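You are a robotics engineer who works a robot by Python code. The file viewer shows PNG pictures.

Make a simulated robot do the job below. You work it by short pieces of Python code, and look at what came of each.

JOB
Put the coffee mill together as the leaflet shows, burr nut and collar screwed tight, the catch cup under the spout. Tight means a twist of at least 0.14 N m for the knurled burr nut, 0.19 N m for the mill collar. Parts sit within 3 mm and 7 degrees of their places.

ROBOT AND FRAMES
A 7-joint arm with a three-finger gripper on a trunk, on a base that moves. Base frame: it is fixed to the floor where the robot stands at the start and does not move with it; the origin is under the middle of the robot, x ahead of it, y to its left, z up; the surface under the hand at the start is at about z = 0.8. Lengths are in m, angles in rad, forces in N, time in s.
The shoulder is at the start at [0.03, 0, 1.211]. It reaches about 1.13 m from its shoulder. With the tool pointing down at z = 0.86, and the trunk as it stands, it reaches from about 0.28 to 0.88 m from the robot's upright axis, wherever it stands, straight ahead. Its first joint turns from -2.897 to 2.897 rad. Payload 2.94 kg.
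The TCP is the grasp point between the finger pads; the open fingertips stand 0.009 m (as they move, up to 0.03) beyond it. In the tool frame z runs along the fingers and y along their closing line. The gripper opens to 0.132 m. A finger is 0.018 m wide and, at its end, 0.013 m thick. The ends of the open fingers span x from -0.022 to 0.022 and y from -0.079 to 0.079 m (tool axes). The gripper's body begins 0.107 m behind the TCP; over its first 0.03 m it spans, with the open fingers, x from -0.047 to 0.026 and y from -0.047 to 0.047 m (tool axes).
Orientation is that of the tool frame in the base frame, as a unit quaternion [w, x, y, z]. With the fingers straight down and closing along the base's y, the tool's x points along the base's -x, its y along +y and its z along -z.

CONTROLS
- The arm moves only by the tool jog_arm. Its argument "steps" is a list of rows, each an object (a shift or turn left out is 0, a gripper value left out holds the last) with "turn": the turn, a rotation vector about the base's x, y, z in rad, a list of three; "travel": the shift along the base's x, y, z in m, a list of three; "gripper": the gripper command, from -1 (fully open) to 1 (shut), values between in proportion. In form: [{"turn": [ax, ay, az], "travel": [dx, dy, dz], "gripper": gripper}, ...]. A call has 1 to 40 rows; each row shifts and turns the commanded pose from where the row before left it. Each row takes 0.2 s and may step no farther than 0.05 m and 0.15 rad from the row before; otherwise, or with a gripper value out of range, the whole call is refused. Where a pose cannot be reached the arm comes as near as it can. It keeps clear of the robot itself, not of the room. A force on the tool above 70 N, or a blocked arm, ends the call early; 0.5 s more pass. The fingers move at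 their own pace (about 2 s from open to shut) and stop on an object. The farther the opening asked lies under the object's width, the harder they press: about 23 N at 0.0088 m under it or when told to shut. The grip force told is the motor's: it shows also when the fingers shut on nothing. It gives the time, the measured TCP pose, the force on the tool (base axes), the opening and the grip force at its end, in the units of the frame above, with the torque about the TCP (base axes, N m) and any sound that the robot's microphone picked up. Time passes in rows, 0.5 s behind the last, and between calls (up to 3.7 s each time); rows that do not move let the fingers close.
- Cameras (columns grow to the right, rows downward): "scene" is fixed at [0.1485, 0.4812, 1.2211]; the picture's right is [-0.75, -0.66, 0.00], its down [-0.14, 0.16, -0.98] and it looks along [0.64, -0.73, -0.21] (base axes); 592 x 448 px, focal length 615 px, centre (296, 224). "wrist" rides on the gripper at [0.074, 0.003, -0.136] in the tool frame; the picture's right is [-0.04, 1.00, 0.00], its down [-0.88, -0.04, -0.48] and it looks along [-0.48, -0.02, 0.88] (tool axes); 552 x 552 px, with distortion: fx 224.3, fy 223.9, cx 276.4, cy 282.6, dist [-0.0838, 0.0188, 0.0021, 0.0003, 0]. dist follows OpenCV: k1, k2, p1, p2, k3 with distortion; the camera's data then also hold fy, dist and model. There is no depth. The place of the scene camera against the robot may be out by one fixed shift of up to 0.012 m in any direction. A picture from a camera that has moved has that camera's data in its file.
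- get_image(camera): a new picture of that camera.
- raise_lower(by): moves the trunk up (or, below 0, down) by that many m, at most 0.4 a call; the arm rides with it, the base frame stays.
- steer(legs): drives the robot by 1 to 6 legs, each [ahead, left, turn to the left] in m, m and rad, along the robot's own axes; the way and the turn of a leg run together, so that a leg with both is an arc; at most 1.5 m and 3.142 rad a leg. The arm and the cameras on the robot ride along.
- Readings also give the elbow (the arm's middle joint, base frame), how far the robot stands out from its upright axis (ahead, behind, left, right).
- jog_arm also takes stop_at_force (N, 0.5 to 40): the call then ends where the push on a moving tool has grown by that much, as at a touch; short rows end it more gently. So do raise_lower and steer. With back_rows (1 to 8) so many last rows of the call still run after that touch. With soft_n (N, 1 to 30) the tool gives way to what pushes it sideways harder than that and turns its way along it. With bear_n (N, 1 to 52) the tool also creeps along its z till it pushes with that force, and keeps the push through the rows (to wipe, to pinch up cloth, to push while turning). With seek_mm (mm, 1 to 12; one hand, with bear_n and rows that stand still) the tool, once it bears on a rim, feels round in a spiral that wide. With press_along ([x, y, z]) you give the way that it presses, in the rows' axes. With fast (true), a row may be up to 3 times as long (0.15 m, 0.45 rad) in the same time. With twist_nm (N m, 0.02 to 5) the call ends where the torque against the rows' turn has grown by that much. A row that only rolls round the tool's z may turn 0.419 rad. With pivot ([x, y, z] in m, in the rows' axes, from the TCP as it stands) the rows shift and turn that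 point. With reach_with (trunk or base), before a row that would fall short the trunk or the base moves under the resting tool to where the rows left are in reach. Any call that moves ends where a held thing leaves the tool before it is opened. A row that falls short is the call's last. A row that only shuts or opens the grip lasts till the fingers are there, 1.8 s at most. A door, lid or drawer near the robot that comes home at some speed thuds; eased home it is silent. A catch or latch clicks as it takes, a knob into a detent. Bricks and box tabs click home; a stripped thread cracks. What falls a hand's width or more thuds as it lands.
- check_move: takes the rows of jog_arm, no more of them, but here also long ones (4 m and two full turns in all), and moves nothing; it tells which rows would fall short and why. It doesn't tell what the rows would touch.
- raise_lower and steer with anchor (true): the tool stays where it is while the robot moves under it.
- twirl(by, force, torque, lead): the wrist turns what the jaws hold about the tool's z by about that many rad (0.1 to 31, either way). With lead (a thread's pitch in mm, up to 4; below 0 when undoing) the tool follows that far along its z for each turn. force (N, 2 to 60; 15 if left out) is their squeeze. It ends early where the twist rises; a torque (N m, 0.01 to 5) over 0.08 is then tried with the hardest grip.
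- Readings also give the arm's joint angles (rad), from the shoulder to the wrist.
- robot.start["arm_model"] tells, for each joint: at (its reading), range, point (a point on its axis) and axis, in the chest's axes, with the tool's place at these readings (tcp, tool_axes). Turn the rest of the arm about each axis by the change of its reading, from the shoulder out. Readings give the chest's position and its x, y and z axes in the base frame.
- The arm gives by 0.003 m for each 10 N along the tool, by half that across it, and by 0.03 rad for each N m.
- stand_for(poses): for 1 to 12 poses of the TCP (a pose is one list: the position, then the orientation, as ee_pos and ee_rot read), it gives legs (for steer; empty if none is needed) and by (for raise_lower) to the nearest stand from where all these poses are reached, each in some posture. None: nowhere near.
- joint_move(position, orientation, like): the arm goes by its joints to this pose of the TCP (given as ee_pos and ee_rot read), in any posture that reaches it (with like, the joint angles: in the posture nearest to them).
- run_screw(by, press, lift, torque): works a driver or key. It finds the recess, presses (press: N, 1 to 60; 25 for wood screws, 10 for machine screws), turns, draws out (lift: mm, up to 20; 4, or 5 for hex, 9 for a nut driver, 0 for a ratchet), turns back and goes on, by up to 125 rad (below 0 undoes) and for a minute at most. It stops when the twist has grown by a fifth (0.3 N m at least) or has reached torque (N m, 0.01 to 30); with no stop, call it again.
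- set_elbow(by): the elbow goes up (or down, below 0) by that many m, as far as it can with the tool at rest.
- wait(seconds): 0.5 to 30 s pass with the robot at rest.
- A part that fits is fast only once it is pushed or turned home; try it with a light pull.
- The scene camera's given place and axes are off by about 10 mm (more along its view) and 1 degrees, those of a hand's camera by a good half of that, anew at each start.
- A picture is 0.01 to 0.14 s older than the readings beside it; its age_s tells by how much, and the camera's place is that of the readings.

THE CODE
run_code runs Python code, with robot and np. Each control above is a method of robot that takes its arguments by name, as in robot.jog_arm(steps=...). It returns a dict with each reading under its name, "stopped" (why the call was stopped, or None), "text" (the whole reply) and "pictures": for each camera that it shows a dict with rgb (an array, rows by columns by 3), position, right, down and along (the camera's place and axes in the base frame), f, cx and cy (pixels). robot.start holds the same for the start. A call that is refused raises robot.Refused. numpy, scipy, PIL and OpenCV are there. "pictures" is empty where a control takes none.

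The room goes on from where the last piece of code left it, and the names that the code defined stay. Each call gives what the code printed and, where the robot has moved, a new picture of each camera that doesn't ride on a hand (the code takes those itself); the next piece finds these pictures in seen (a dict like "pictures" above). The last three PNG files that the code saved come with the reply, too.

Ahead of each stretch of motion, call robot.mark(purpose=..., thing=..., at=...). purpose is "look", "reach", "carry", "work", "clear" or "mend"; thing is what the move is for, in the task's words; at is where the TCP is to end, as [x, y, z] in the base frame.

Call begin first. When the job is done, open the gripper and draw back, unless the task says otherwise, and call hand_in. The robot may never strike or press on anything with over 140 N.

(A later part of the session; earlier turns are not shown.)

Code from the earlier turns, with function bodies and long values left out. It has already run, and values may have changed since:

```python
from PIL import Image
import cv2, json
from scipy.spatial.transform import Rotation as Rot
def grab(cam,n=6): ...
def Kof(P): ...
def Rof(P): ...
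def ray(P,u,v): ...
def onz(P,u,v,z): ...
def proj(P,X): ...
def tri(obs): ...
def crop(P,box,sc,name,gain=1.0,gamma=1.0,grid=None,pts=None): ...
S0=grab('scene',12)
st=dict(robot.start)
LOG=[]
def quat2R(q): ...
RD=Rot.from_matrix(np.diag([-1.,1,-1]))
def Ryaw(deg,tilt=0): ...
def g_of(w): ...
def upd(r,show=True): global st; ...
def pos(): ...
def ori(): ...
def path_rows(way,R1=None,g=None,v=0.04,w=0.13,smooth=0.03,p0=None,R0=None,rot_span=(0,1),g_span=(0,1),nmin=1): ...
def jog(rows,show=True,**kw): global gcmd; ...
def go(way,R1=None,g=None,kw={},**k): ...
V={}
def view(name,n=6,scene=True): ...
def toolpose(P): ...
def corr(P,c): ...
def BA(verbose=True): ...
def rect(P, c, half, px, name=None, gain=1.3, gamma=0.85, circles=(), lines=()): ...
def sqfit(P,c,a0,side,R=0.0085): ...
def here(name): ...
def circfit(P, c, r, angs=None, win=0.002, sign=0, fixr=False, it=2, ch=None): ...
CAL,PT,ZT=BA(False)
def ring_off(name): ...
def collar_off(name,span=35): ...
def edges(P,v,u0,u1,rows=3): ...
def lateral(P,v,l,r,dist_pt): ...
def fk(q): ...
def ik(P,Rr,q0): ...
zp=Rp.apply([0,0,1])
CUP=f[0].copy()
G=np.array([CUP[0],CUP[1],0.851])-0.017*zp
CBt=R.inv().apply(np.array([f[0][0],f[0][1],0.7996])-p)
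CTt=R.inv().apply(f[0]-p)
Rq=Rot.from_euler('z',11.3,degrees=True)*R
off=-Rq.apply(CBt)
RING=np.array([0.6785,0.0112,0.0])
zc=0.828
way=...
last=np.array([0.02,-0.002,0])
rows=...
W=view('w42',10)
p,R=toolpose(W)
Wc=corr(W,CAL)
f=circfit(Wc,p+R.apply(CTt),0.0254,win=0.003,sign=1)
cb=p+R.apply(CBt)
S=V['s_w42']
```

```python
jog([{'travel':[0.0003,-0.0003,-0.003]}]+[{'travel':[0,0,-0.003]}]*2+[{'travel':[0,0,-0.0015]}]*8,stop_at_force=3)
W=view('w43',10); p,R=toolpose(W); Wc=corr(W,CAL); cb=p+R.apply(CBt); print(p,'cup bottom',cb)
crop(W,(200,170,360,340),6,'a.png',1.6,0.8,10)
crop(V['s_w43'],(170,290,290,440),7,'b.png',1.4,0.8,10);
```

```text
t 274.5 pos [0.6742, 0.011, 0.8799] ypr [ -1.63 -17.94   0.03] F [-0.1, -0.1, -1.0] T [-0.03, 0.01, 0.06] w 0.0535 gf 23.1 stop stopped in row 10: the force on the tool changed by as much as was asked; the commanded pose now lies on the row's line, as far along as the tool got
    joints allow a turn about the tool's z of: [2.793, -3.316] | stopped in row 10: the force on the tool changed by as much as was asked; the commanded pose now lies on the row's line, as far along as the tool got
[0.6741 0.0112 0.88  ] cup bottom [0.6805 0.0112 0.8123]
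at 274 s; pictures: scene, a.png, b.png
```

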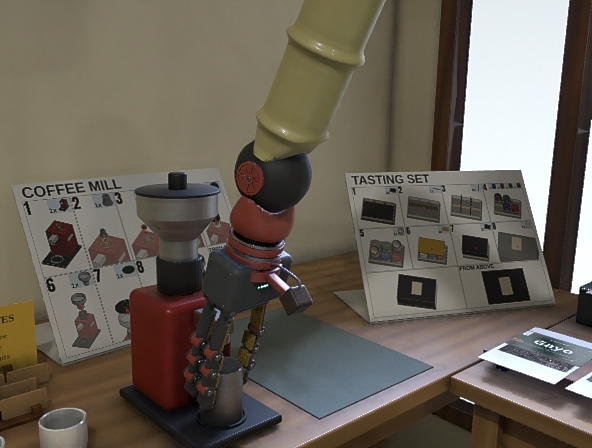

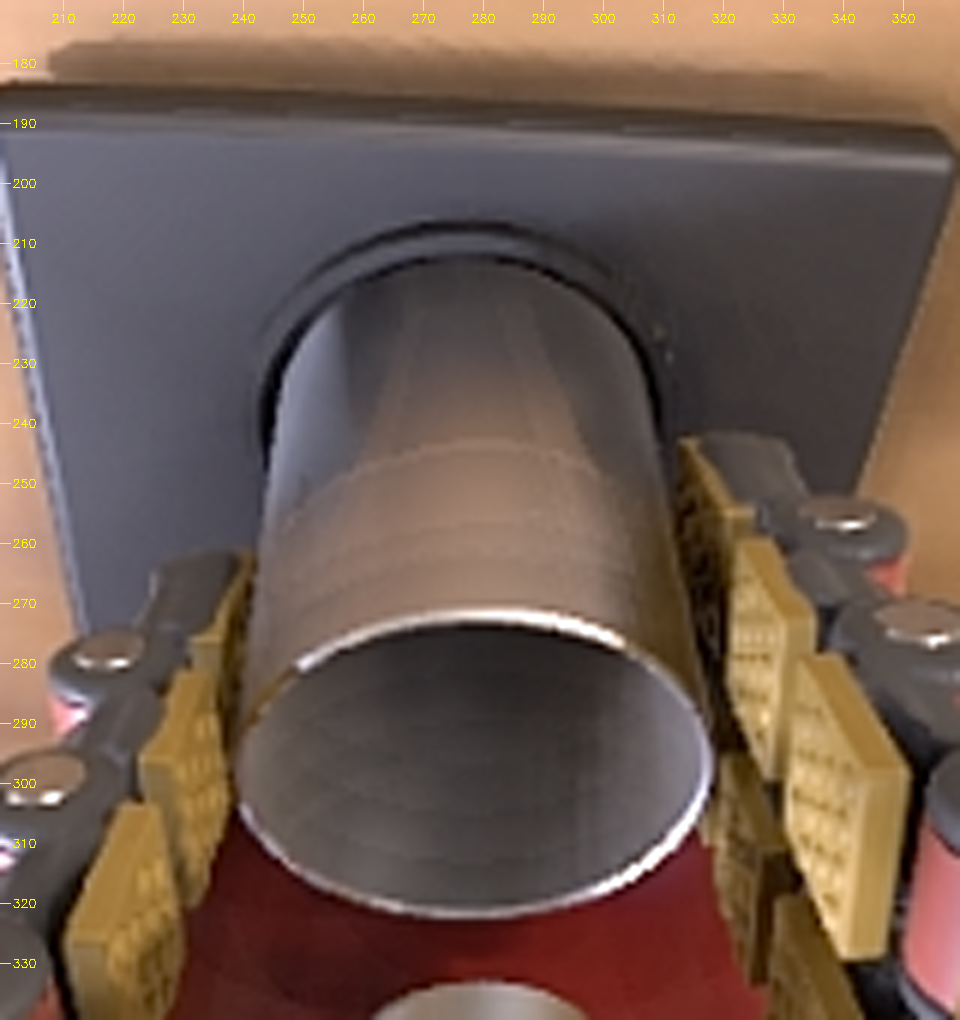

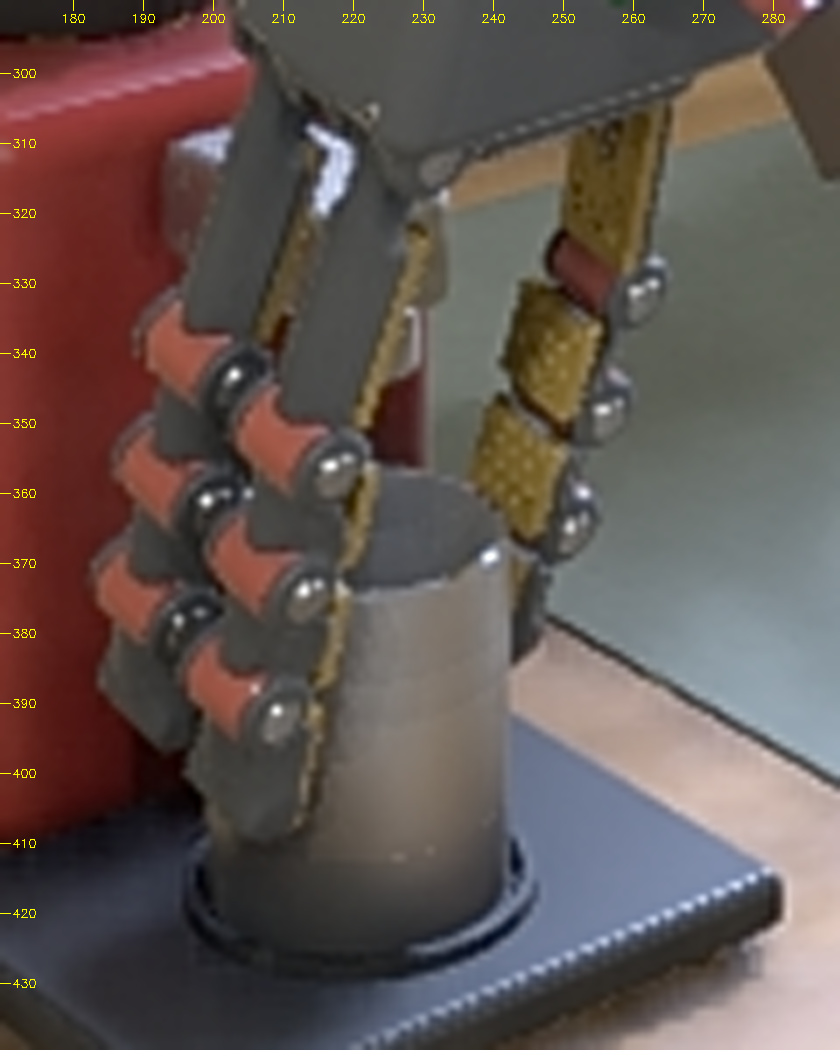

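```python
robot.mark(purpose='clear',thing='catch cup',at=[0.585,0.014,1.02])
jog([{'gripper':g_of(0.08)}]+path_rows([p+[-0.045,0.002,0.045],[0.585,0.014,1.02]],None,None,p0=p,v=0.026))
W=view('w44',12); p,R=toolpose(W); Wc=corr(W,CAL)
f=circfit(Wc,[0.6795,0.0113,0.8835],0.0254,win=0.004,sign=1); print('cup rim',f)
print('ring',circfit(Wc,[0.6795,0.0113,0.8165],0.0325,angs=np.arange(180-85,180+85,3),win=0.003,sign=0))
crop(W,(150,170,410,470),4,'a.png',1.4,0.8,20)
crop(V['s_w44'],(100,150,300,448),4,'b.png',1.3,0.85,20)
d=np.abs(V['s_w44']['f32']-S0['f32']).max(2)
Image.fromarray(np.hstack([V['s_w44']['rgb'],np.repeat(np.clip(d*3,0,255).astype(np.uint8)[...,None],3,2)])).save('c.png')
```

```text
t 277.5 pos [0.5853, 0.0141, 1.0192] ypr [ -1.61 -17.95  -0.09] F [-0.6, -1.1, 0.4] T [0.02, 0.0, 0.04] w 0.0796 gf 0.0 stop None
    joints allow a turn about the tool's z of: [2.793, -3.142]
cup rim (array([0.6781, 0.0117, 0.8835]), np.float64(0.024877590873493362), 0.21718997123041284, 72)
ring (array([0.673 , 0.0103, 0.8165]), np.float64(0.0276214416662081), 0.6913058467818569, 56)
at 277 s; pictures: scene, a.png, b.png, c.png
```

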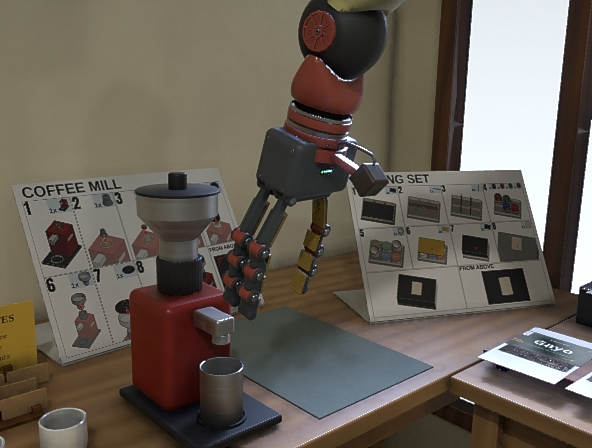

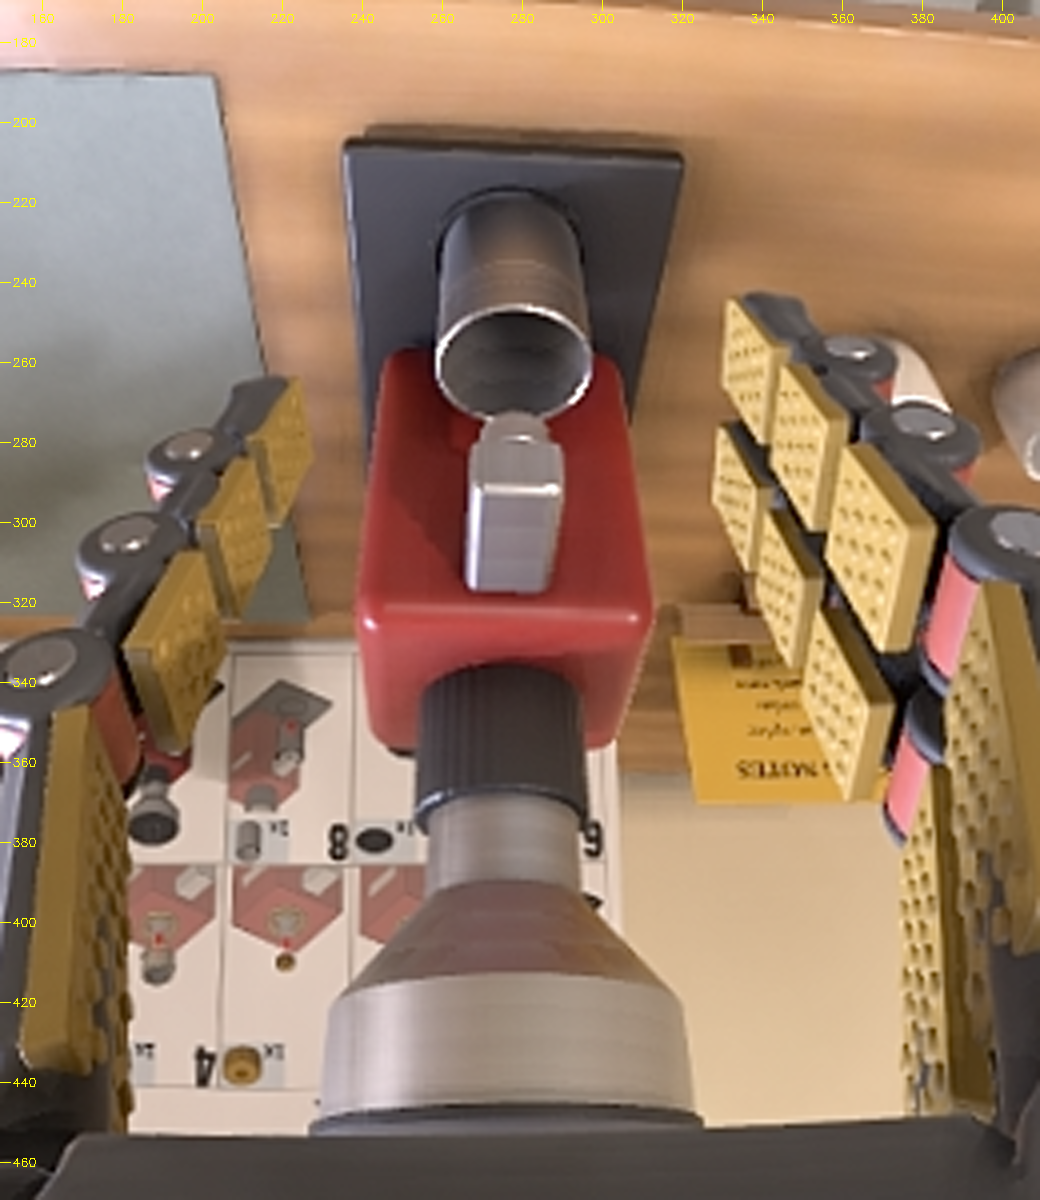

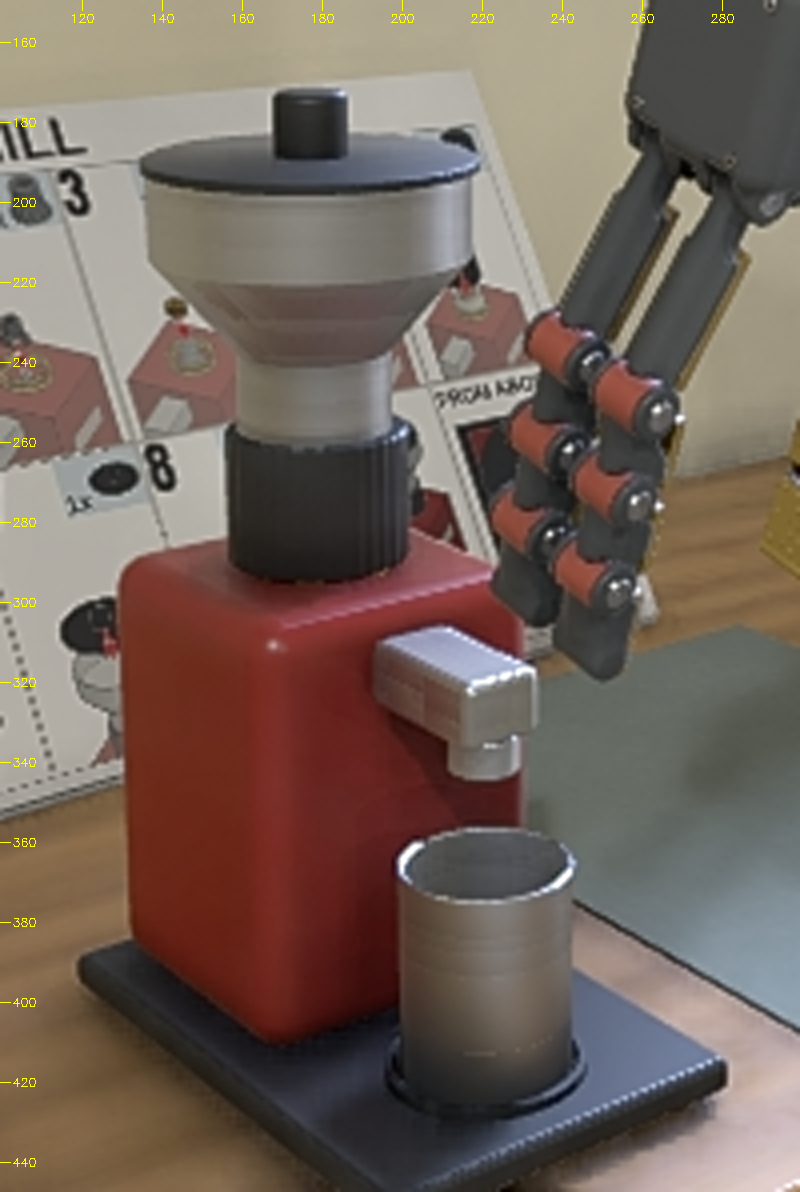

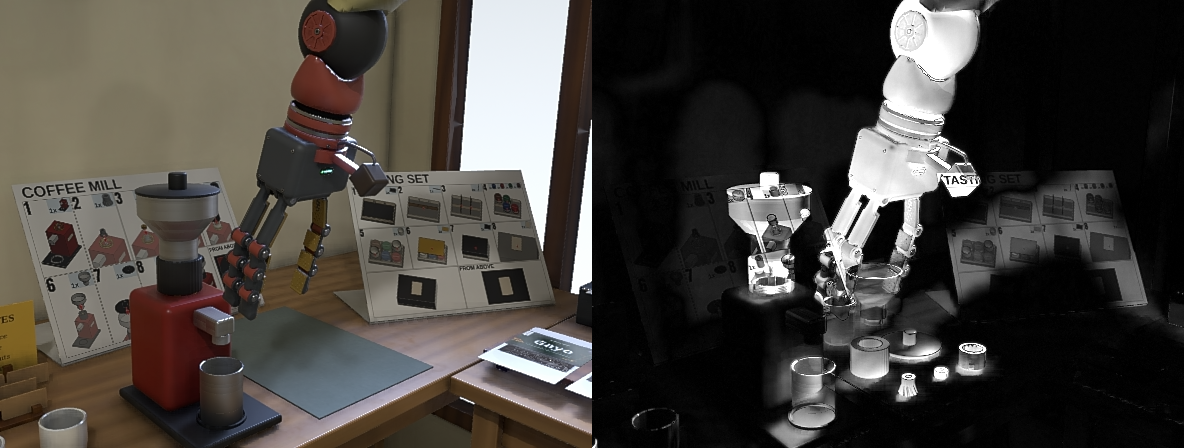

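```python
a=crop(S0,(0,380,130,448),5,'a.png',1.2,0.9);b=crop(V['s_w44'],(0,380,130,448),5,'a.png',1.2,0.9)
Image.fromarray(np.hstack([a,b])).save('a.png')
for n,bx in dict(whitecup=(30,400,95,447),millbase=(115,380,170,420),leaflet=(15,175,110,360),tasting=(420,175,555,320)).items():
    g=lambda P:P['f32'][bx[1]:bx[3],bx[0]:bx[2]].mean(2)
    print(n,cv2.phaseCorrelate(g(S0),g(V['s_w44'])))
print([ (L['time_s'],[l for l in L['text'].split('\n') if 'sound' in l.lower() or 'thud' in l.lower() or 'crack' in l.lower()]) for L in LOG if any(w in L['text'].lower() for w in('sound','thud','crack','click'))])
```

```text
whitecup ((-0.1966352410678951, 0.18853197751282025), 0.9837324138018395)
millbase ((0.006644426577768314, -0.033084521406749445), 1.0036655531447407)
leaflet ((-0.005813709395845024, 0.002295906439442774), 0.9944760796820553)
tasting ((0.4914298276227669, -0.0026327585190557556), 0.9699869255165612)
[]
at 277 s; pictures: a.png
```

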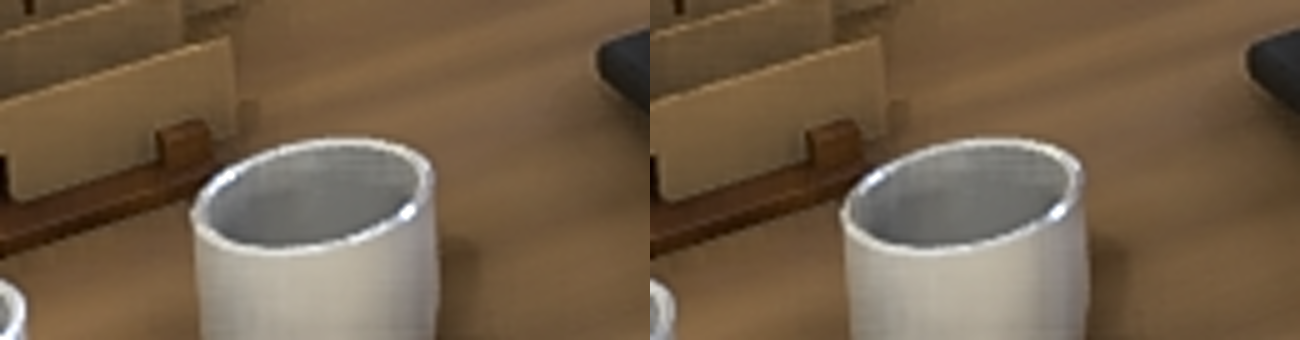

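Request:
hand_in()

```text
Handed in.
```

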